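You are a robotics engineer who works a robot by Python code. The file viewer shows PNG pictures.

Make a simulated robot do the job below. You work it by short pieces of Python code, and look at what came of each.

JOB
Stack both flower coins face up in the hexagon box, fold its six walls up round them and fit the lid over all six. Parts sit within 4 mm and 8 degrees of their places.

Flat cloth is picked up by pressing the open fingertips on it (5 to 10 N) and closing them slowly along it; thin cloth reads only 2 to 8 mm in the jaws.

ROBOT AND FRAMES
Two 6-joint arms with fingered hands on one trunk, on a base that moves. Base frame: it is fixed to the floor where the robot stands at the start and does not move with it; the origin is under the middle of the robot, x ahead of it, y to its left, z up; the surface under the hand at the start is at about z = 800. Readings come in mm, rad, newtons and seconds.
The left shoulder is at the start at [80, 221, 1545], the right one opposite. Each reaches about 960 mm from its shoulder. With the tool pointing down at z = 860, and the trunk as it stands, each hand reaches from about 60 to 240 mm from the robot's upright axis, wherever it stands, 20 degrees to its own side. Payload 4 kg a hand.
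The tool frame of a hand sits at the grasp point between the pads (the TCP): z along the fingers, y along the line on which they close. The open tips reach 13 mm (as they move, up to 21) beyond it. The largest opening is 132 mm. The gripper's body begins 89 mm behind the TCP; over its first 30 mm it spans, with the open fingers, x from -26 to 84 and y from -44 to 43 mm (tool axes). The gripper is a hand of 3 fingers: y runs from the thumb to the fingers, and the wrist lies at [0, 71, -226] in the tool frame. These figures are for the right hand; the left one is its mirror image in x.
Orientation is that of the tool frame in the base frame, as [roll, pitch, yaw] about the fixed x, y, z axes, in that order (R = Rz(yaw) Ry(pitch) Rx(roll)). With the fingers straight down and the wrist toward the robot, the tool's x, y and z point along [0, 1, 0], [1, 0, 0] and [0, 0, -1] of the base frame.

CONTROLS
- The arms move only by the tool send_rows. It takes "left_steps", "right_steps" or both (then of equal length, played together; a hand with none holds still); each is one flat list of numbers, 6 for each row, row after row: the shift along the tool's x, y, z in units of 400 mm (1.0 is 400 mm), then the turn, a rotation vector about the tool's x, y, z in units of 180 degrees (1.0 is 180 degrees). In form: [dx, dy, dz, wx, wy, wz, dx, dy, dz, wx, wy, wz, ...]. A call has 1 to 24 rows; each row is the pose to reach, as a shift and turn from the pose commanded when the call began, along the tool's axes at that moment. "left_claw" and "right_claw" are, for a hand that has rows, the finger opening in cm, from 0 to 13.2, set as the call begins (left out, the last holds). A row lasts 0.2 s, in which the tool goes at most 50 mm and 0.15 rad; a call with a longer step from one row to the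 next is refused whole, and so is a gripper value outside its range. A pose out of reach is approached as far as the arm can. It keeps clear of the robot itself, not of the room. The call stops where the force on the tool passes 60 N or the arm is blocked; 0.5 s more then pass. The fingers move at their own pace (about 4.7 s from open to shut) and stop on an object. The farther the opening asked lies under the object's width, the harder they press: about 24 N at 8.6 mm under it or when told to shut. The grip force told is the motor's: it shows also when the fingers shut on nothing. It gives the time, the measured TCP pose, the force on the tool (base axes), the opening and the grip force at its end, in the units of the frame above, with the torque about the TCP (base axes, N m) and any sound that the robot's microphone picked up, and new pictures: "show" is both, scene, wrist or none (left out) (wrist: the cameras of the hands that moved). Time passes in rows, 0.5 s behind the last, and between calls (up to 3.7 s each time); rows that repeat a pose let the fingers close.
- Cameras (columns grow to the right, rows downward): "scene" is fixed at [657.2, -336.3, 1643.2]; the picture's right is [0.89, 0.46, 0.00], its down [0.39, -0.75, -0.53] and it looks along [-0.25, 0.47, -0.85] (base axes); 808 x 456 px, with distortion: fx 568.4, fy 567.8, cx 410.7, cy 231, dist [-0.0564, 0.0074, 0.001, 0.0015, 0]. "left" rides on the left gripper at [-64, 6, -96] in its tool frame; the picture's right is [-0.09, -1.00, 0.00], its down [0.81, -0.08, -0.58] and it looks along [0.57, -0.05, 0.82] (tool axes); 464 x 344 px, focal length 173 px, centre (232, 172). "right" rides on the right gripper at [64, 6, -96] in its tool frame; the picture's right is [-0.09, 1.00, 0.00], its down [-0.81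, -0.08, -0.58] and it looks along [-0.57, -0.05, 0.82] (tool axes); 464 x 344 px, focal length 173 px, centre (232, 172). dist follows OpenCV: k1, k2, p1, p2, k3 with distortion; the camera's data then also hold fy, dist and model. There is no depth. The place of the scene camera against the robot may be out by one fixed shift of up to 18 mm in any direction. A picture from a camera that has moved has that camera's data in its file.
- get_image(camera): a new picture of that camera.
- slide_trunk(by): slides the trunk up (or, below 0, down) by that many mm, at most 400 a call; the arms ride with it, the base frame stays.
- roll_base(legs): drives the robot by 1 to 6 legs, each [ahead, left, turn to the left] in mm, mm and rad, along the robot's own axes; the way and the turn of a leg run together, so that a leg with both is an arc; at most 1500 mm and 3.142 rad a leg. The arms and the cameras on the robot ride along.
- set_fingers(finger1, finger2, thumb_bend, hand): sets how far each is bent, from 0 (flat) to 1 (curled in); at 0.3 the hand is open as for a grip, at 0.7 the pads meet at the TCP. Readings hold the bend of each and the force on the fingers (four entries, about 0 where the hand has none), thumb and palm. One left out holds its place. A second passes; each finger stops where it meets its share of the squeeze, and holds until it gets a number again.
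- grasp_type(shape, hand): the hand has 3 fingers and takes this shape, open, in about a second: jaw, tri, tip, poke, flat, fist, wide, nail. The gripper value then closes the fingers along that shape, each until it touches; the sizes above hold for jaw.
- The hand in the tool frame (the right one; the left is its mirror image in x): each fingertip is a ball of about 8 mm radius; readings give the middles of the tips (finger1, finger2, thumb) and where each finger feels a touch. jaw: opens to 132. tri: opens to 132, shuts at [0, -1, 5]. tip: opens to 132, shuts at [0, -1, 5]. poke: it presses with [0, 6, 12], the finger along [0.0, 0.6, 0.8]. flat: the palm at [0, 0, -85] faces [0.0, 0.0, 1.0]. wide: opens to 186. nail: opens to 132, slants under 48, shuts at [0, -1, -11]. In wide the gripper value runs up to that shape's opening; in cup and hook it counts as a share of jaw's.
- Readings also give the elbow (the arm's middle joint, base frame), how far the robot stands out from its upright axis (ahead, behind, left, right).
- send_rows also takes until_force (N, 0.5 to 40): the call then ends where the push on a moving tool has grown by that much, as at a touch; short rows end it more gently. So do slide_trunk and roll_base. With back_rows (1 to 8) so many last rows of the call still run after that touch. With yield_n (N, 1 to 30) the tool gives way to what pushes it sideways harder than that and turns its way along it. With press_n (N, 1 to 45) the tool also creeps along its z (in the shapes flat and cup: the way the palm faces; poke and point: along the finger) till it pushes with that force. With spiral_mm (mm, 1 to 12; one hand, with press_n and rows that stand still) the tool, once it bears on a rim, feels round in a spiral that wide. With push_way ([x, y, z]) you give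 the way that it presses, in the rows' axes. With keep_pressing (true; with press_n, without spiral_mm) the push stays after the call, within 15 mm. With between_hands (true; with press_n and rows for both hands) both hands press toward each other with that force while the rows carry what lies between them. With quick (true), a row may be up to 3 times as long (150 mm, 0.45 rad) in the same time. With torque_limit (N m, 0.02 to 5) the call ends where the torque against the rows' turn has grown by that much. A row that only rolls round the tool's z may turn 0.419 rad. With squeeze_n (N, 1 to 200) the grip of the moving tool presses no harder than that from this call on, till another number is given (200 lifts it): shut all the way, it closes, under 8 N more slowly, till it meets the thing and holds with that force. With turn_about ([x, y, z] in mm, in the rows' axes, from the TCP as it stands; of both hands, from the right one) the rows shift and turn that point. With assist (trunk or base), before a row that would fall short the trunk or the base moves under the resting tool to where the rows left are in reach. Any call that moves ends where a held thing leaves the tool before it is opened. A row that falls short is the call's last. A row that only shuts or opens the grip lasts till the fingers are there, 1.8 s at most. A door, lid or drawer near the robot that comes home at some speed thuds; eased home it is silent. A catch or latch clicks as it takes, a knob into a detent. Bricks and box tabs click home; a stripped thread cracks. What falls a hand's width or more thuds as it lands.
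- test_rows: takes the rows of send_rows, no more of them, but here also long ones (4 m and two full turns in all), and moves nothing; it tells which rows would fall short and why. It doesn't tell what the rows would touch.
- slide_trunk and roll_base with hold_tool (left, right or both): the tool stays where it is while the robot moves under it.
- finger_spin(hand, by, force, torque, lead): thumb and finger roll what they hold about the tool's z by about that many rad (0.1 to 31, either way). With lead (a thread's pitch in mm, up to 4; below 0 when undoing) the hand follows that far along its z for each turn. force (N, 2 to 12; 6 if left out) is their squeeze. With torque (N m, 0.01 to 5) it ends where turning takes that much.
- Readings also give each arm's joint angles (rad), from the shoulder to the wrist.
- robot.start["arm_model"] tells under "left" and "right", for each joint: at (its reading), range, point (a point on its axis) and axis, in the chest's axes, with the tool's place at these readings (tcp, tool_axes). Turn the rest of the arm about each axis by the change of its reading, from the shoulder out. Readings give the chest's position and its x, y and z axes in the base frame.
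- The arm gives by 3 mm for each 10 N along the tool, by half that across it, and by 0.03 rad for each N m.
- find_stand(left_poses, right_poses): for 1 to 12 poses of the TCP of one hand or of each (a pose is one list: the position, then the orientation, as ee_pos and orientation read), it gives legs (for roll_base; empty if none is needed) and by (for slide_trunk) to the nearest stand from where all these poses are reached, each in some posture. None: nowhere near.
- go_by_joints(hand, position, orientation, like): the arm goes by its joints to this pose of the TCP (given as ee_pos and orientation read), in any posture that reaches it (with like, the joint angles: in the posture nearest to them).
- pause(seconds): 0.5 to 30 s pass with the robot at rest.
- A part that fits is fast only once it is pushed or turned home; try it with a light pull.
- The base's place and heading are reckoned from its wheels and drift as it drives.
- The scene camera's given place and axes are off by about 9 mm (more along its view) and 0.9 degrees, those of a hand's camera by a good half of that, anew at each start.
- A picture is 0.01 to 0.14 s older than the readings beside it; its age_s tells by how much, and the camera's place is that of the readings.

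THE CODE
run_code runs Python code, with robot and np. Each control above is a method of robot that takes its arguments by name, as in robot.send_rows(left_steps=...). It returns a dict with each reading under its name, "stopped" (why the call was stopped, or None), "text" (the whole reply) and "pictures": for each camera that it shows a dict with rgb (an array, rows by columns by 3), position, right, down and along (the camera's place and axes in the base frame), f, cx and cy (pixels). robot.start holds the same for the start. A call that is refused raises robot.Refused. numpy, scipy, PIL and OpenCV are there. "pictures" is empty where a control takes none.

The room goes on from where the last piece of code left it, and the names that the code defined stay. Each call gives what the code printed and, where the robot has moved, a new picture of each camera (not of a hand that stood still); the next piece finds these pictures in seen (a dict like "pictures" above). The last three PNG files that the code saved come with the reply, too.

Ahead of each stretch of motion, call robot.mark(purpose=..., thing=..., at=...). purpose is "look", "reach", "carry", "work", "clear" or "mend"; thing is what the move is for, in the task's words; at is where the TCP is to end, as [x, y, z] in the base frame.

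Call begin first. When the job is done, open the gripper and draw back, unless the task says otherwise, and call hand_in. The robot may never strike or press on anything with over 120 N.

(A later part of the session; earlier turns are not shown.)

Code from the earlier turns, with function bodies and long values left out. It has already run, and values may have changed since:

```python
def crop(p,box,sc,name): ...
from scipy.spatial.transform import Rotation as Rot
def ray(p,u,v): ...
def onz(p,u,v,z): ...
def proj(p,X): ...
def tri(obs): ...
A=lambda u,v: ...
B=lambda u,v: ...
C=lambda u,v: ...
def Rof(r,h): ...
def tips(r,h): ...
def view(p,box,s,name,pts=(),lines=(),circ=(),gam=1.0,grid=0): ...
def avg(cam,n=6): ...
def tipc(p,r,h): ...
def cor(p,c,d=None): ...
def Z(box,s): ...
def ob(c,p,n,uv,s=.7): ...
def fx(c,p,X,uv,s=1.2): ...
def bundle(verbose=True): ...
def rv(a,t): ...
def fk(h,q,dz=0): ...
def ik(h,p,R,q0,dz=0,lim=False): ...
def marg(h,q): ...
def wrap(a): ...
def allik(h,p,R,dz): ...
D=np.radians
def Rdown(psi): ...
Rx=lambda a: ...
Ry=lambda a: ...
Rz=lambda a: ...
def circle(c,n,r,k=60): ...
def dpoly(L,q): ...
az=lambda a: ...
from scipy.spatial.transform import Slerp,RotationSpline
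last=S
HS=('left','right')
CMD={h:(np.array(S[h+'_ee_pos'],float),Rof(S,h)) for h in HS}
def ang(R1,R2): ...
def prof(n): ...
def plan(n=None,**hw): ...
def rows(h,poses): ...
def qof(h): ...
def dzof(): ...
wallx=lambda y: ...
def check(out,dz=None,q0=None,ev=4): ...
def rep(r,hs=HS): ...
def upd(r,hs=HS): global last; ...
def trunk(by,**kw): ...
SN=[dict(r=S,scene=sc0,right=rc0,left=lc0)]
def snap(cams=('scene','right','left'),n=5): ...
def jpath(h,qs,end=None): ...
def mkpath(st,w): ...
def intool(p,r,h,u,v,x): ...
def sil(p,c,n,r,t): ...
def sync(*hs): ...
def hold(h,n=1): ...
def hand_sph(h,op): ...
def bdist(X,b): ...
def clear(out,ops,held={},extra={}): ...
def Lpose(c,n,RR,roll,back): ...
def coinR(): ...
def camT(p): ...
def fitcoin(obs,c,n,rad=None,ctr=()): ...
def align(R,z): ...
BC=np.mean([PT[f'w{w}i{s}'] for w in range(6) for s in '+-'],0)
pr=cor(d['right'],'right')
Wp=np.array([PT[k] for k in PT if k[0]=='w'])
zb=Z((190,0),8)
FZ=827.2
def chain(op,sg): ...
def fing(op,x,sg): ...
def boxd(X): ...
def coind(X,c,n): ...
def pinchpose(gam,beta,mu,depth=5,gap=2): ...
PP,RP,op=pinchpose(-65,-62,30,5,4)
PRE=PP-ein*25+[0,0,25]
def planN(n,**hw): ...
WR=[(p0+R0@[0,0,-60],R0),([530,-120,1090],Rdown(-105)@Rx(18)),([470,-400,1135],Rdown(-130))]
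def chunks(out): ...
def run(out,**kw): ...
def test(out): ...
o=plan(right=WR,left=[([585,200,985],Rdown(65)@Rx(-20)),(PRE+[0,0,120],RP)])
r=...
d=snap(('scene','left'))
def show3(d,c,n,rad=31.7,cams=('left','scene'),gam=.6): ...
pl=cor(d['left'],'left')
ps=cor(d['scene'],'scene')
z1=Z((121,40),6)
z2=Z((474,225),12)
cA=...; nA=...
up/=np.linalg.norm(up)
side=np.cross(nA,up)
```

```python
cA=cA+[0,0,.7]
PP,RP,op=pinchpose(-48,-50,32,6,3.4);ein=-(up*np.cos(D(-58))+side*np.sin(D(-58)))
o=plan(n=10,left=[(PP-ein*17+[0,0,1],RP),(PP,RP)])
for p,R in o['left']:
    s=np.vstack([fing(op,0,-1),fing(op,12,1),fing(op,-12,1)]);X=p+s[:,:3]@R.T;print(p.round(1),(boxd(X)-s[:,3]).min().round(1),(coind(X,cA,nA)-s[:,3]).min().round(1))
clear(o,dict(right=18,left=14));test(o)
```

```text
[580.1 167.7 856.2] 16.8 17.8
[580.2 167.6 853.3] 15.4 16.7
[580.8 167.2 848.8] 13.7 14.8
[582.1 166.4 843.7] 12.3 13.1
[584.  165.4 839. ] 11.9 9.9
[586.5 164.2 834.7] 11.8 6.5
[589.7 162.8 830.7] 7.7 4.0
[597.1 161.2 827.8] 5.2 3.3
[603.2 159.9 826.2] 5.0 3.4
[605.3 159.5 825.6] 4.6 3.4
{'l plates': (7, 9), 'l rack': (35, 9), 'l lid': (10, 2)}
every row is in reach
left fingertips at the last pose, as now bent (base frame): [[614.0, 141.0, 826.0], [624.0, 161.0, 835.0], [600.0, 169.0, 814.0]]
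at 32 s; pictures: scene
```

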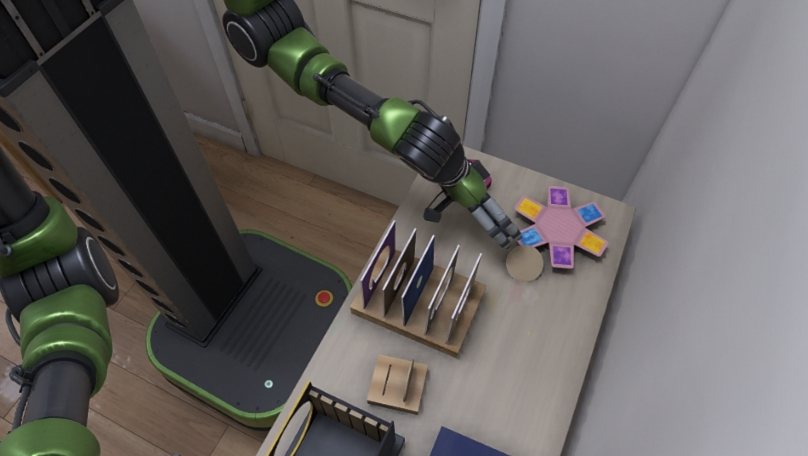

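```python
PP,RP,op=pinchpose(-49,-56,32,6,3.4)
o=plan(n=10,left=[(PP-ein*17+[0,0,1],RP),(PP,RP)])
mn=[]
for p,R in o['left']:
    s=np.vstack([fing(op,0,-1),fing(op,12,1),fing(op,-12,1)]);X=p+s[:,:3]@R.T;mn.append([(boxd(X)-s[:,3]).min(),(coind(X,cA,nA)-s[:,3]).min()])
print(np.min(mn,0));clear(o,dict(right=18,left=14))
if np.min(mn)>2.5:
    robot.mark(purpose='mend',thing='first flower coin',at=PP.round().tolist())
    r=run(o,until_force=3)
    d=snap(('scene','left'));show3(d,cA,nA)
```

```text
[4.576 3.397]
{'l plates': (-3, 9), 'l rack': (28, 9), 'l lid': (10, 1)}
t 35.1 stopped: None chest [2.4, -2.1, 1453.6] {}
  left pos [606.9, 160.3, 826.5] err [1.7 0.8 0.9] 0.008 F [-0.5, -0.3, -0.8] open 14.0 grip 0.1 [0.1, 0.1, 0.0, 0.0, 0.0, 0.1] [[-12.1, 14.8, 4.4], [12.2, 14.9, 4.6], [0.1, -15.7, 4.3]]
snap 10
left (120, 64) 6.0
scene (474, 226) 12.0
at 35 s; pictures: scene, left, a.png, b.png
```

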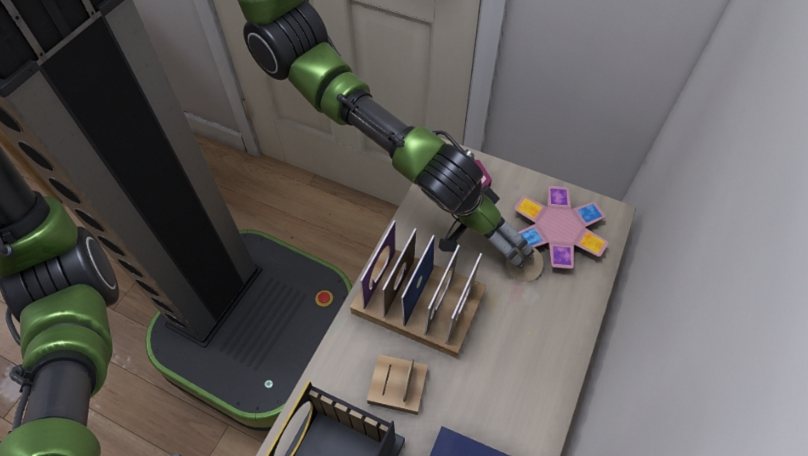

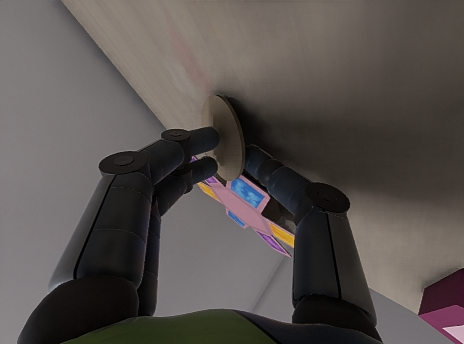

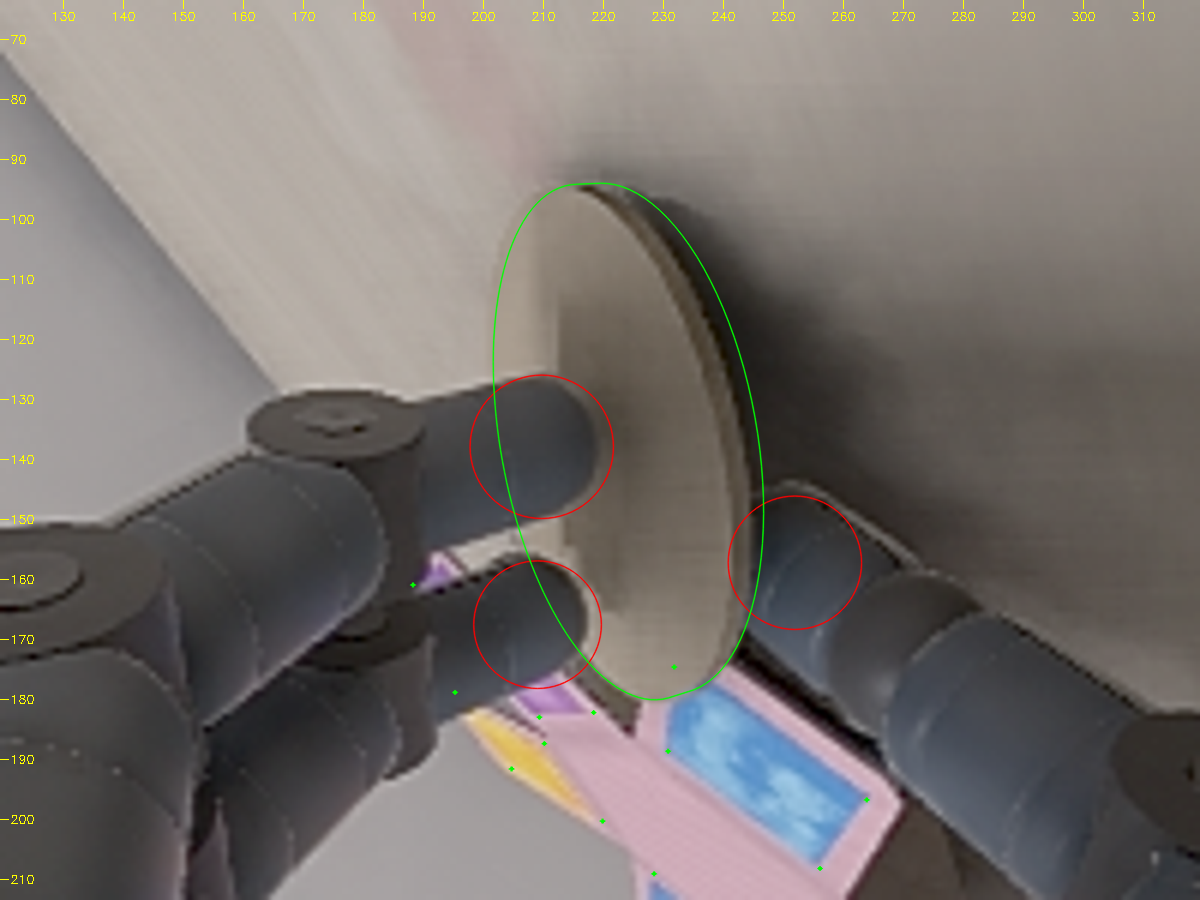

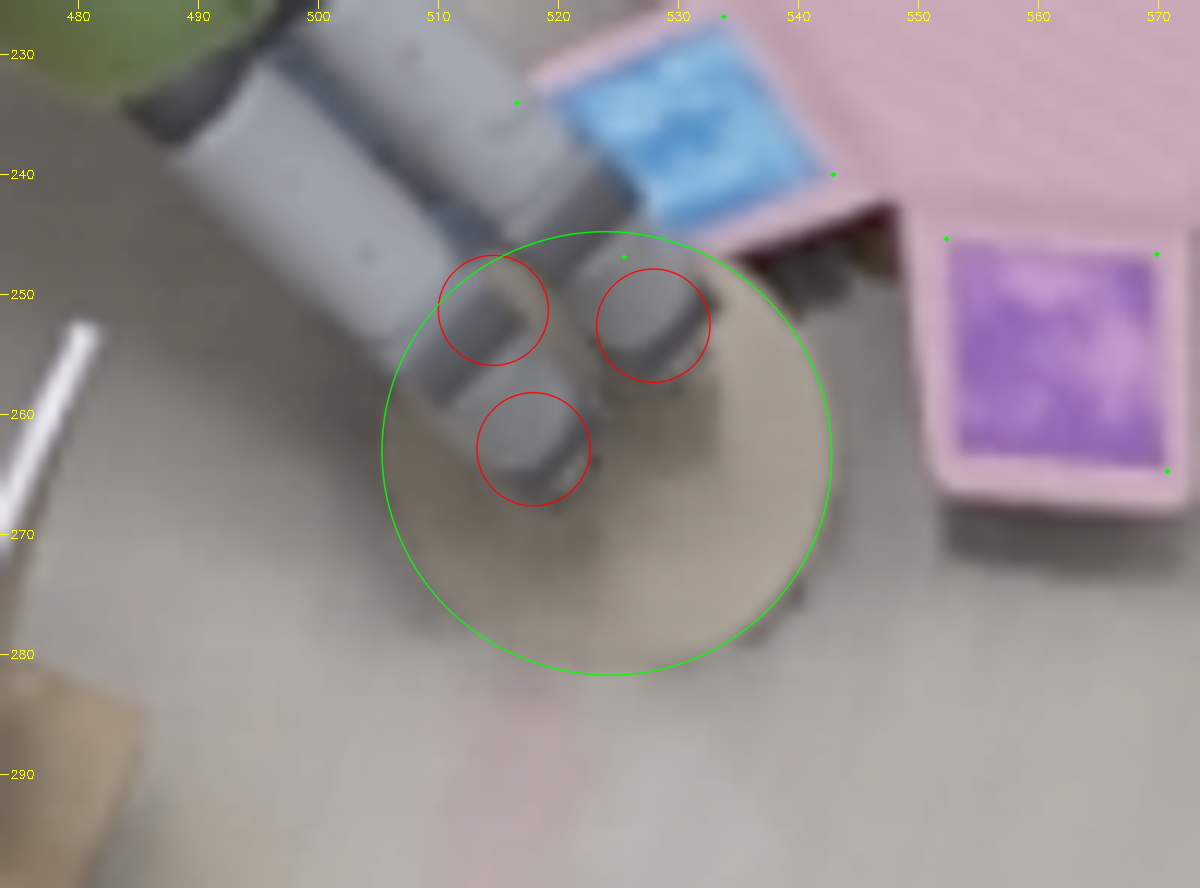

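```python
r=run(hold('left',4),left_claw=0,squeeze_n=6);print(r.get('left_touch'))
ff=r['left_finger forces']
if ff[4]>1 and max(ff[:2])>.5:
    p0,R0=CMD['left'];robot.mark(purpose='mend',thing='first flower coin',at=(p0+[-2,2,50]).round().tolist())
    r=run(plan(n=9,left=[(p0+[-1,0,20],R0),(p0+[-2,4,50],R0)]));print(r.get('left_touch'))
d=snap(('scene','left'));p0,R0=np.array(last['left_ee_pos']),Rof(last,'left');show3(d,p0+R0@[0,0,24],R0[:,1])
```

```text
t 36.6 stopped: None chest [2.2, -2.1, 1453.6] {}
  left pos [606.4, 160.0, 826.6] err [1.2 0.5 1. ] 0.008 F [0.0, 0.3, 1.5] open 1.4 grip 6.8 [4.5, 2.1, 0.1, 0.0, 5.3, 0.0] [[-11.7, 9.9, 5.8], [11.7, 7.9, 5.1], [0.3, -7.8, 3.2]]
[[-12.2, 4.3, 7.8], [11.7, 2.9, 8.0], [1.5, -1.9, 0.8]]
t 38.8 stopped: None chest [2.4, -2.1, 1453.6] {}
  left pos [605.0, 164.3, 875.7] err [1.8 0.8 0.1] 0.009 F [0.3, 0.0, 1.4] open 0.9 grip 6.2 [2.6, 2.7, 0.1, 0.1, 5.2, 0.1] [[-11.2, 9.7, 4.9], [11.7, 7.9, 5.1], [0.6, -6.6, 3.3]]
[[-11.8, 2.7, 5.2], [11.5, 1.3, 4.5], [-0.7, 0.7, 3.2]]
snap 11
left (131, 66) 6.0
scene (480, 207) 12.0
at 39 s; pictures: scene, left, a.png, b.png
```

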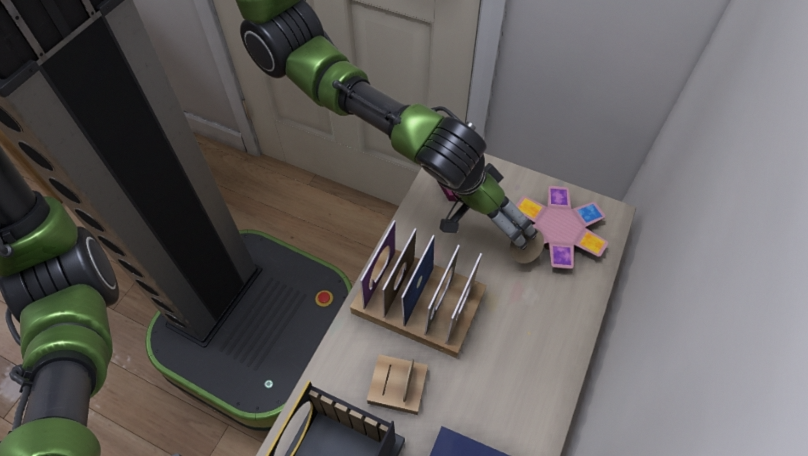

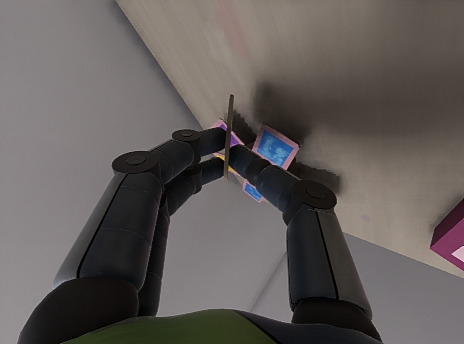

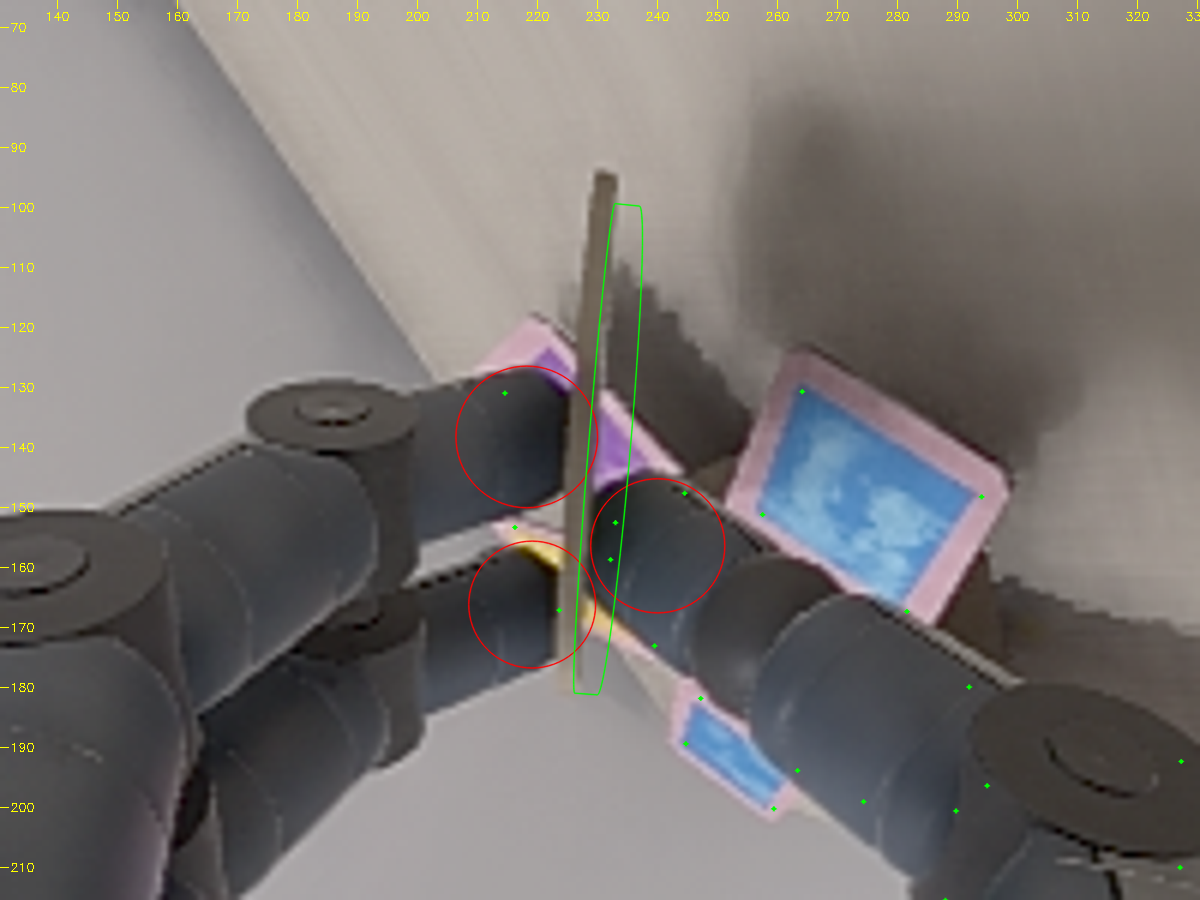

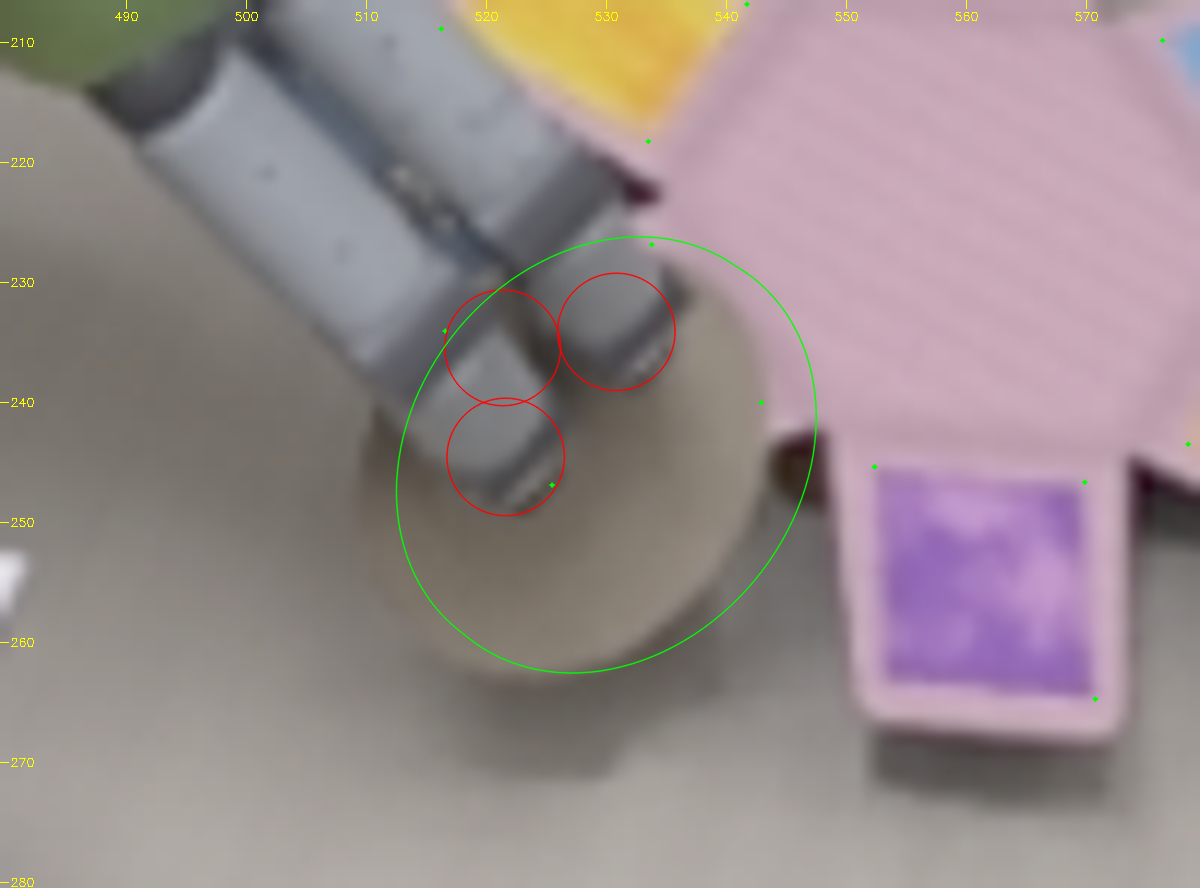

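```python
pl=cor(d['left'],'left');ps=cor(d['scene'],'scene');z1=Z((131,66),6);z2=Z((480,207),12)
CAMT={h:(np.array([64.*(1 if h=='right' else -1),6,-96]),Rot.from_rotvec(D([-26.5,-29.13 if h=='right' else 29.13,92.04 if h=='right' else -92.04])).as_matrix()) for h in HS}
def best(d,h='left'):
    pc,Rc=camT(d[h]);R2=Rc@CAMT[h][1].T;R=Rot.from_matrix([R2,Rof(d['r'],h)]).mean().as_matrix()
    p=(pc-R@CAMT[h][0]+np.array(d['r'][h+'_ee_pos']))/2
    q=dict(d[h]);q['position']=p+R@CAMT[h][0];q['right'],q['down'],q['along']=(R@CAMT[h][1]).T
    return p,R,q
p0,R0,q=best(d);pl=cor(q,'left')
c1,n1,_=fitcoin([(pl,[z1(*q) for q in[(606,170),(594,180),(617,185),(580,300),(605,300),(565,520),(590,520),(558,685),(579,685),(568,695)]],1),(ps,[z2(*q) for q in[(357,490),(370,410),(400,625),(530,686),(660,630),(750,510),(768,400),(735,310)]],1)],p0+R0@[-5,1.5,19],R0[:,1],rad=31.7)
cL=R0.T@(c1-p0);nL=R0.T@n1;print(cL,nL)
CMD['left']=(p0,R0)
def laypose(psi,th,cL,nL,zf,tgt,h=0):
    y=nL/np.linalg.norm(nL);z=np.array([0,0,1.])-y*y[2];z/=np.linalg.norm(z);F=np.stack([np.cross(y,z),y,z],1)
    R=Rdown(psi)@Rx(90-th)@F.T;E=np.r_[tgt[:2],zf+h]-az(psi)*31.7
    return E-R@(cL+31.7*z+1.5*y),R
PY,RY=laypose(-158.3,55,cL,nL,FZ,BC,14);print(PY)
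heldL=np.c_[circle(cL,nL,31.7,16),np.full(17,2)]
Rm=Slerp([0,1],Rot.from_matrix([R0,RY]))(.35).as_matrix()
o=plan(left=[([615,195,905],Rm),(PY,RY)]);check(o,ev=2);clear(o,dict(right=18,left=0),{'left':heldL});test(o)
print([round((boxd(p+heldL[:,:3]@R.T)).min()) for p,R in o['left']])
df=np.abs(d['scene']['rgb'].astype(int)-SN[9]['scene']['rgb']);view(np.clip(df*3,0,255),(340,180,620,370),4,'a.png')
```

```text
[ 0.1  0.6  0.2  0.2  0.8  0.4  0.5  0.5  0.3 -0.1  0.2 -0.1 -0.1 -0.6  0.1  0.2  0.1  0.  -0.   0.   0.   0.  -0.1  0. ]
[-5.049  1.023 18.511] [0.019 1.    0.025]
[659.841 245.812 883.962]
left 0 [605. 165. 878.] [-0.26  0.1   1.56 -0.44 -1.59 -0.17] 
left 2 [607. 172. 887.] [-0.26  0.1   1.57 -0.53 -1.59 -0.34] 
left 4 [610. 183. 899.] [-0.25  0.1   1.59 -0.67 -1.56 -0.58] 
left 6 [614. 193. 905.] [-0.25  0.1   1.6  -0.79 -1.48 -0.81] 
left 8 [619. 203. 905.] [-0.24  0.09  1.59 -0.89 -1.36 -1.02] 
left 10 [625. 212. 904.] [-0.22  0.08  1.57 -0.97 -1.21 -1.22] 
left 12 [633. 222. 902.] [-0.2   0.08  1.55 -1.03 -1.04 -1.42] 
left 14 [642. 231. 898.] [-0.17  0.07  1.53 -1.07 -0.86 -1.62] 
left 16 [652. 239. 891.] [-0.13  0.08  1.49 -1.07 -0.67 -1.84] 
left 18 [659. 245. 885.] [-0.11  0.09  1.45 -1.05 -0.54 -2.01] 
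left 19 [660. 246. 884.] [-0.1   0.09  1.45 -1.05 -0.52 -2.03] 
left rows 20 min margin 0.41 wall 44
{'l plates': (4, 0), 'l rack': (50, 0), 'l lid': (44, 0)}
every row is in reach
left fingertips at the last pose, as now bent (base frame): [[650.0, 256.0, 874.0], [659.0, 234.0, 874.0], [666.0, 249.0, 884.0]]
[26, 25, 25, 24, 26, 28, 29, 29, 29, 29, 29, 28, 28, 27, 26, 24, 21, 18, 16, 15]
at 39 s; pictures: scene, a.png
```

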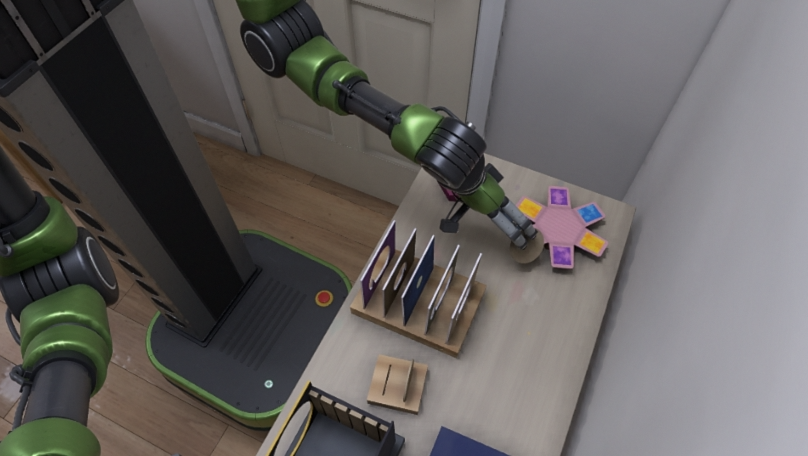

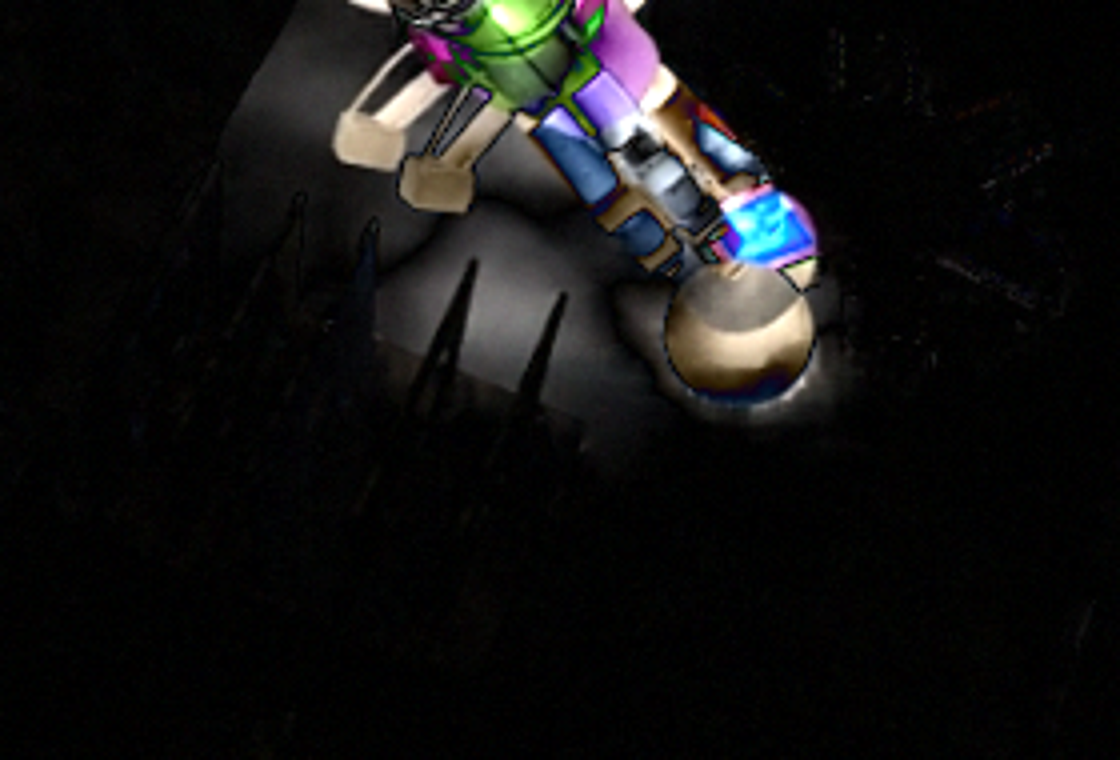

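```python
robot.mark(purpose='carry',thing='first flower coin',at=(PY-[0,0,14]).round().tolist())
r=run(o);d=snap(('scene','left'));p0,R0,q=best(d);d['left']=q;print(p0)
show3(d,p0+R0@cL,R0@nL,gam=.8)
```

```text
t 43.4 stopped: None chest [2.5, -1.9, 1453.6] {}
  left pos [658.3, 245.0, 884.9] err [-1.5 -0.8  0.9] 0.004 F [0.0, -0.1, 0.0] open 0.8 grip 5.6 [2.5, 2.5, 0.0, 0.0, 5.0, 0.0] [[-12.1, 8.3, 4.6], [11.7, 7.9, 5.1], [0.6, -6.6, 3.3]]
snap 12
[658.704 244.86  884.425]
left (128, 64) 6.0
scene (522, 175) 12.0
at 43 s; pictures: scene, left, a.png, b.png
```

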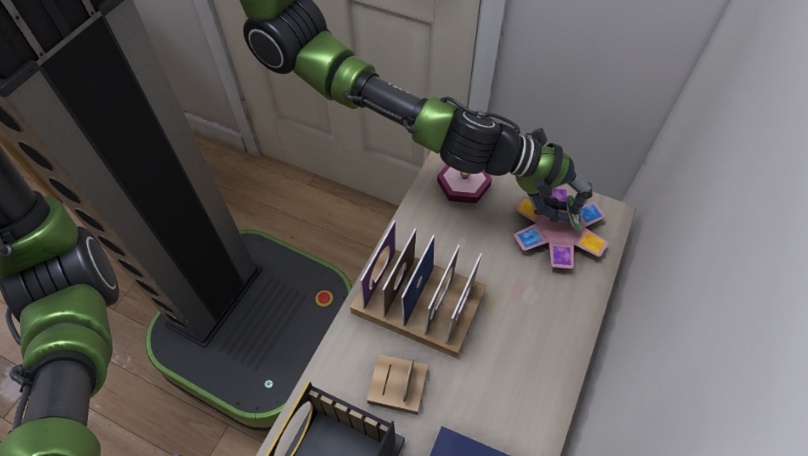

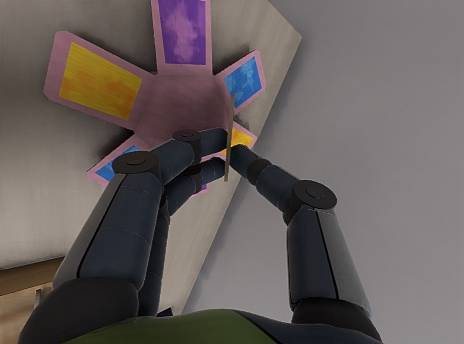

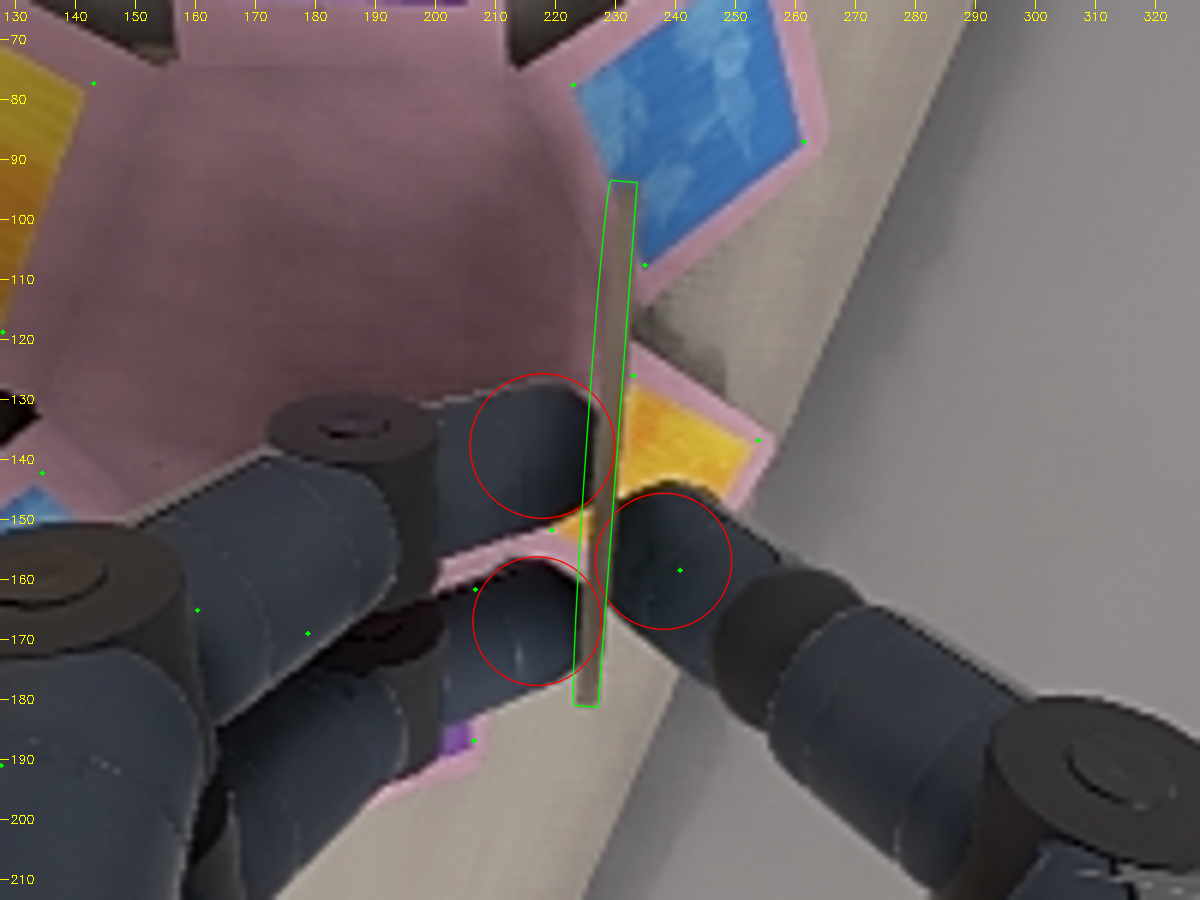

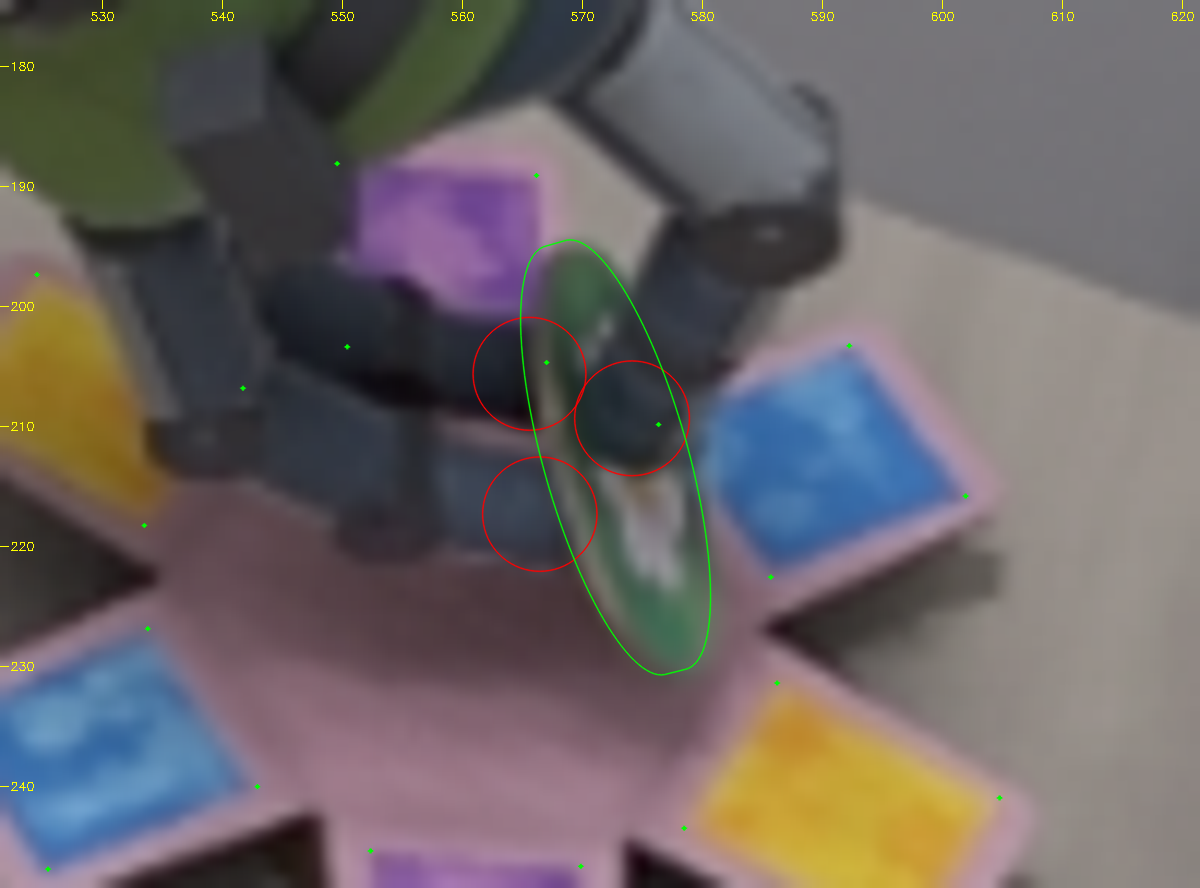

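```python
CMD['left']=(p0,R0);PY,RY=laypose(-158.3,55,cL,nL,826.4,BC)
r=run(plan(n=4,left=[(PY,RY)]),until_force=2);print(r.get('left_touch'))
d=snap(('scene','left'));p0,R0,q=best(d);d['left']=q;print(p0,PY)
show3(d,p0+R0@cL,R0@nL,gam=.8)
```

```text
t 44.6 stopped: None chest [2.4, -1.9, 1453.6] {}
  left pos [660.2, 247.3, 869.0] err [ 0.4  1.5 -0.2] 0.005 F [-0.9, -0.8, 0.1] open 1.0 grip 5.6 [2.6, 2.8, 0.1, 0.0, 5.6, 0.0] [[-12.1, 8.3, 4.6], [11.7, 7.9, 5.1], [0.0, -8.1, 3.6]]
[[-12.1, 2.5, 3.6], [11.8, 0.8, 4.5], [-0.1, -0.7, 4.0]]
snap 13
[660.426 246.872 869.065] [659.841 245.812 869.162]
left (128, 64) 6.0
scene (522, 180) 12.0
at 45 s; pictures: scene, left, a.png, b.png
```

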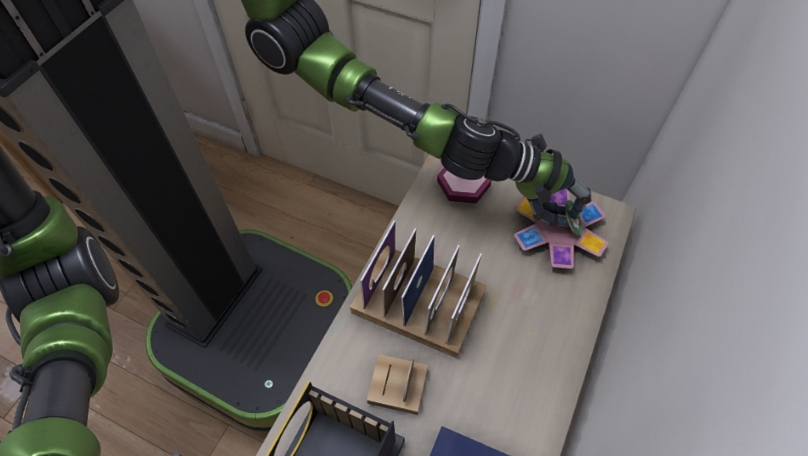

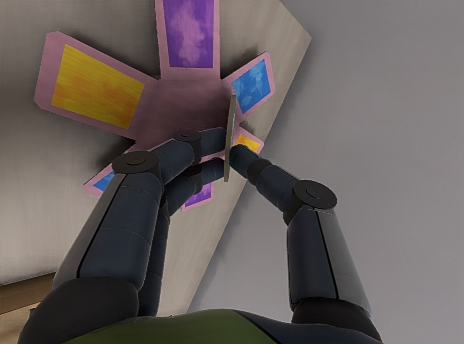

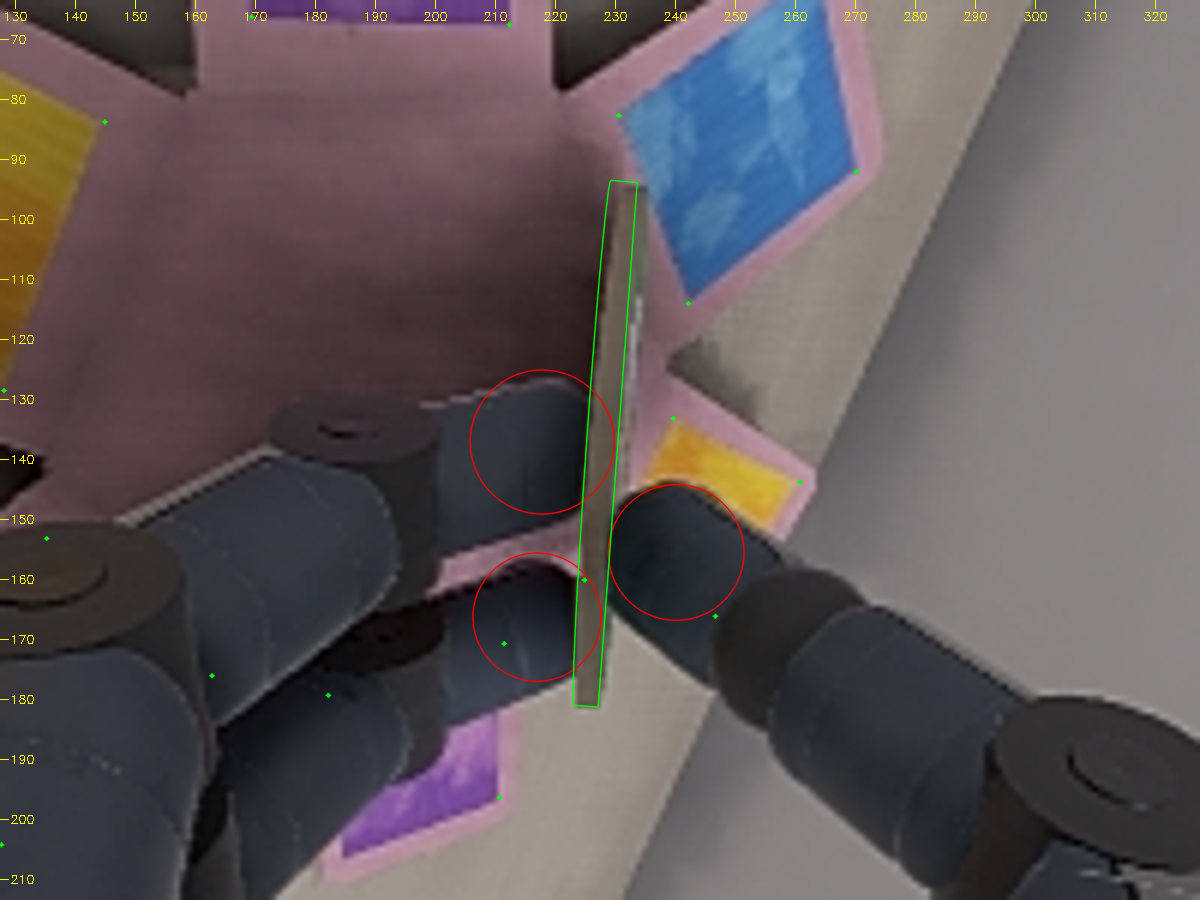

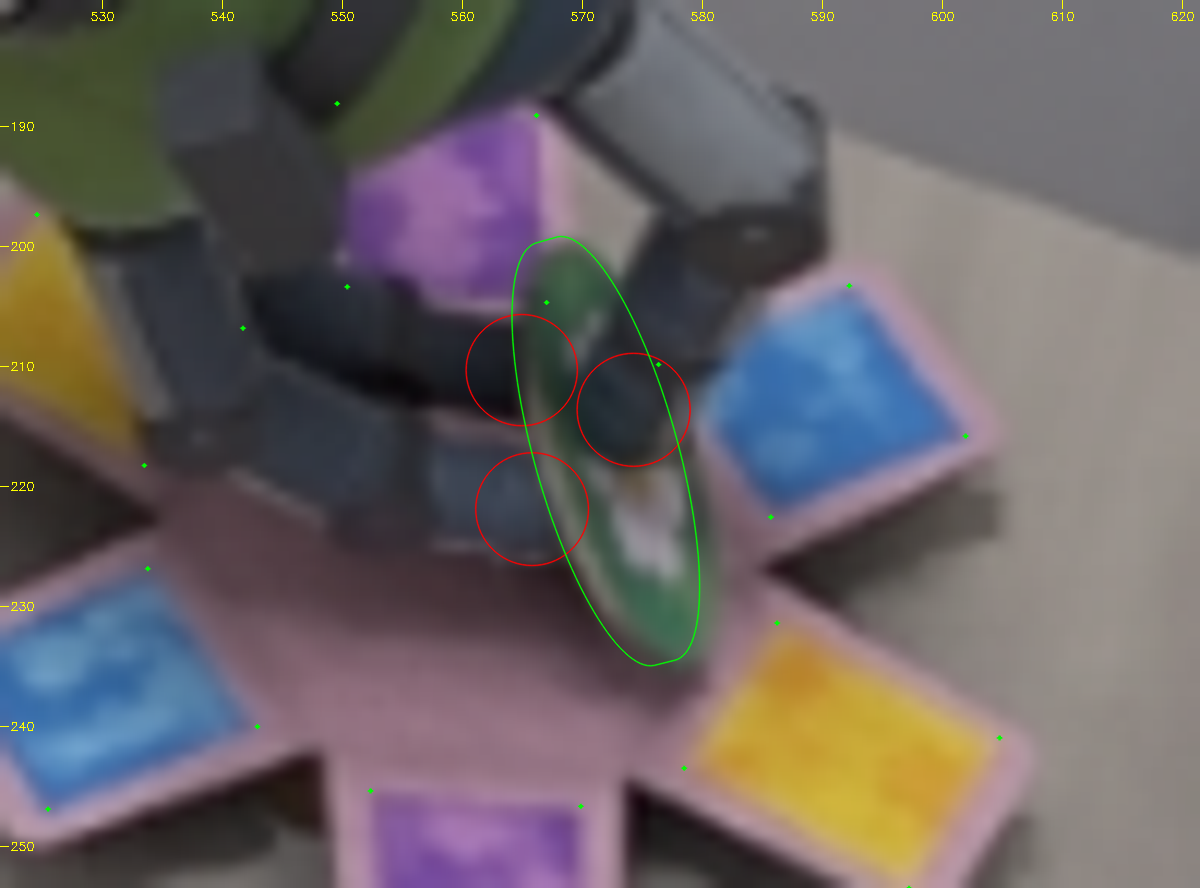

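```python
bk=az(-158.3);P1,R1=CMD['left']
robot.mark(purpose='clear',thing='first flower coin',at=(P1+bk*36-[0,0,4]).round().tolist())
ps_=[(P1+bk*1.5,R1),(P1+bk*2,R1),(P1+bk*2.5,R1)]+[(P1+bk*(2.5+33.5*s)-np.array([0,0,4])*s,R1) for s in prof(8)]
r=run({'left':ps_},left_claw=1.4)
d=snap(('scene','left'));p0,R0,q=best(d);d['left']=q
show3(d,np.r_[BC[:2],829],[0,0,1.],gam=.8)
```

```text
t 47.2 stopped: None chest [2.3, -1.9, 1453.6] {}
  left pos [626.3, 234.6, 862.9] err [-0.1  2.1 -2.3] 0.005 F [-0.5, -0.3, -0.4] open 15.0 grip 0.1 [0.0, 0.0, 0.1, 0.0, 0.0, 0.1] [[-11.8, 14.8, 4.8], [11.8, 14.4, 4.7], [-0.8, -15.9, 4.1]]
snap 14
left (136, 52) 6.0
scene (510, 187) 12.0
at 47 s; pictures: scene, left, a.png, b.png
```

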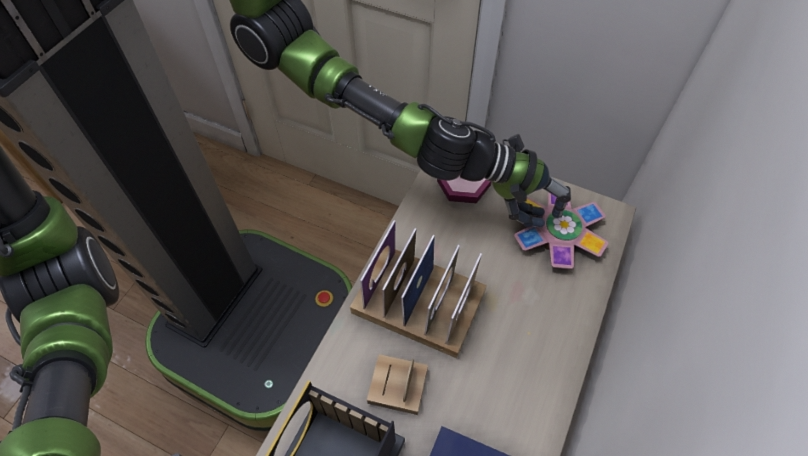

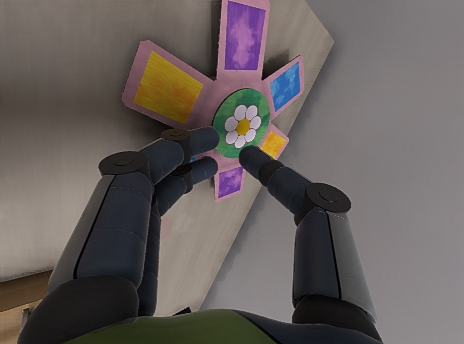

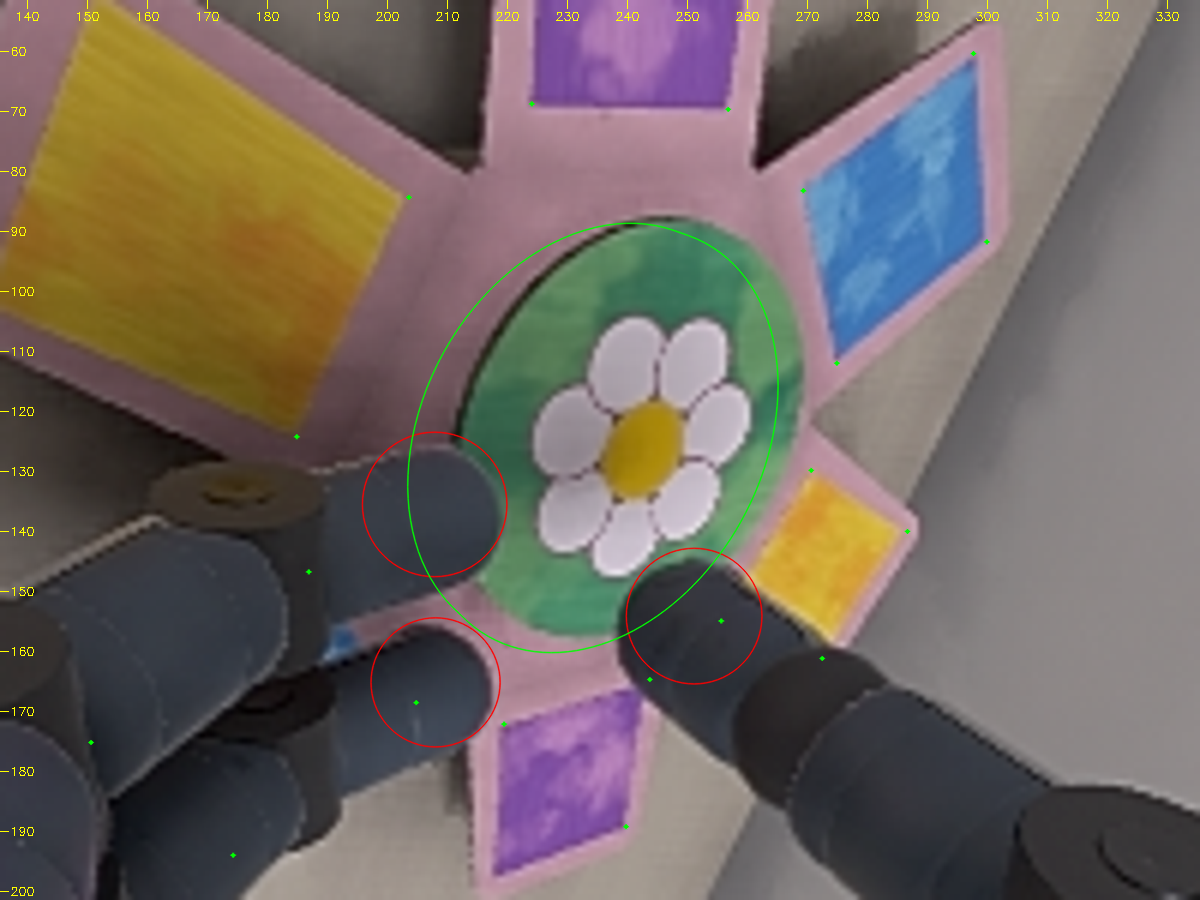

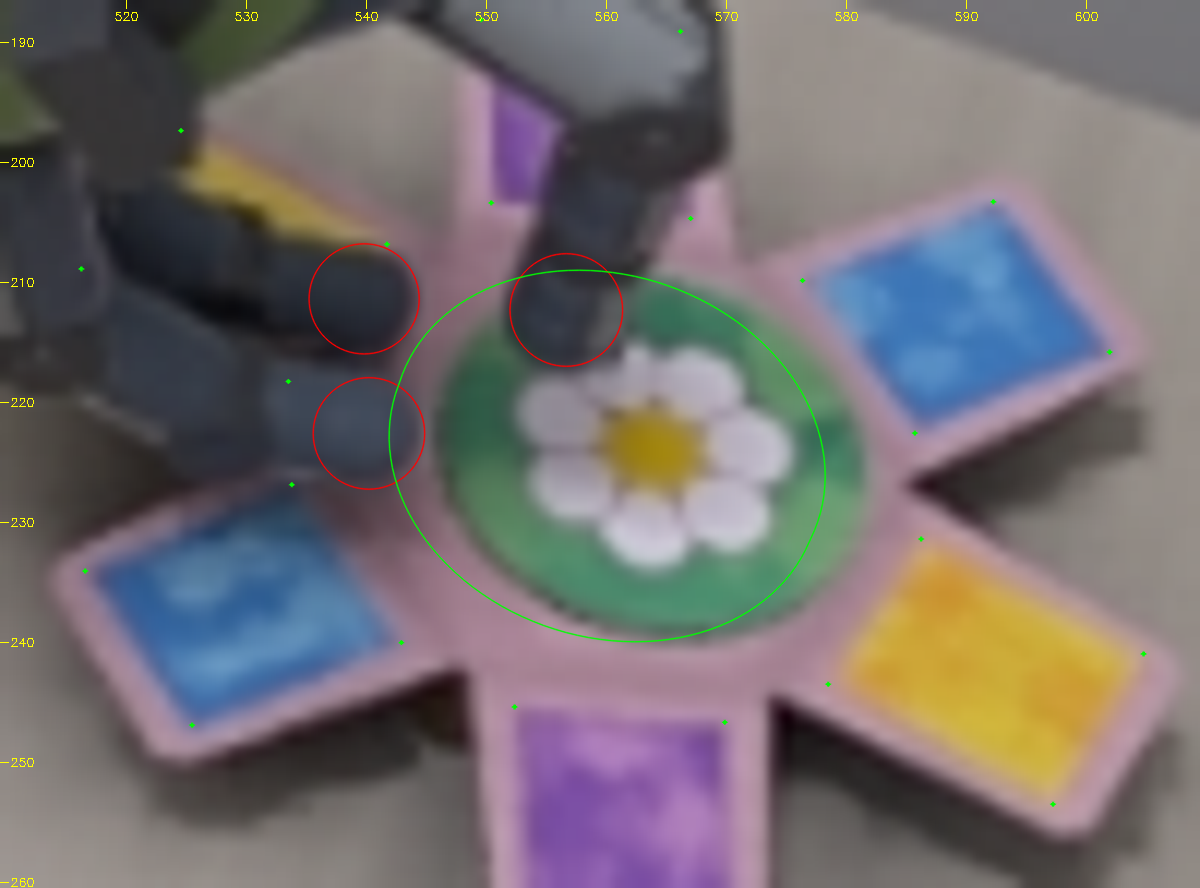

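```python
pl=cor(d['left'],'left');ps=cor(d['scene'],'scene')
print(onz(pl,*Z((136,52),6)(643,450),830.5)-BC,onz(ps,*Z((510,187),12)(653,450),830.5)-BC)
CMD['left']=(p0,R0);RC=Rdown(-158.3);PC=np.r_[BC[:2],841.0]-RC@[0,1,0]
o=plan(left=[(PC+[-8,-3,22],Rdown(-158.3)@Rx(10)),(PC+[0,0,8],RC)],n=12);test(o);clear(o,dict(right=18,left=80))
robot.mark(purpose='reach',thing='first flower coin',at=PC.round().tolist())
r=run(o,left_claw=8.0)
d=snap(('left',),1);p0,R0,q=best(d);print(p0-CMD['left'][0]);CMD['left']=((p0+CMD['left'][0])/2,R0)
r=run(plan(n=3,left=[(PC,RC)]),until_force=2);print(r.get('left_touch'))
d=snap(('scene','left'));p0,R0,q=best(d);d['left']=q;print(p0)
show3(d,np.r_[BC[:2],829],[0,0,1.],gam=.8)
```

```text
[4.442 3.01  2.921] [5.946 2.563 2.921]
every row is in reach
left fingertips at the last pose, as now bent (base frame): [[635.0, 255.0, 844.0], [644.0, 233.0, 844.0], [669.0, 255.0, 846.0]]
{'l lid': (35, 0), 'l wall': (51, 11)}
t 50.0 stopped: None chest [3.3, -1.4, 1453.9] {}
  left pos [654.3, 249.4, 849.4] err [0.3 0.5 0.4] 0.005 F [-0.7, 1.3, 1.4] open 79.3 grip 0.1 [0.0, 0.0, 0.0, 0.0, 0.1, 0.0] [[-12.0, 47.2, 4.7], [11.8, 47.8, 4.7], [-0.7, -48.5, 4.2]]
snap 15
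[-0.167 -0.391  0.405]
t 51.1 stopped: None chest [3.4, -1.4, 1453.9] {}
  left pos [653.9, 250.3, 841.3] err [-0.1  1.4  0.3] 0.005 F [-0.3, 0.2, -0.3] open 79.3 grip 0.0 [0.0, 0.0, 0.0, 0.1, 0.0, 0.1] [[-12.0, 47.2, 4.7], [11.8, 47.8, 4.7], [-0.7, -48.5, 4.2]]
None
snap 16
[653.73  249.668 841.778]
left (127, 74) 6.0
scene (510, 187) 12.0
at 51 s; pictures: scene, left, a.png, b.png
```

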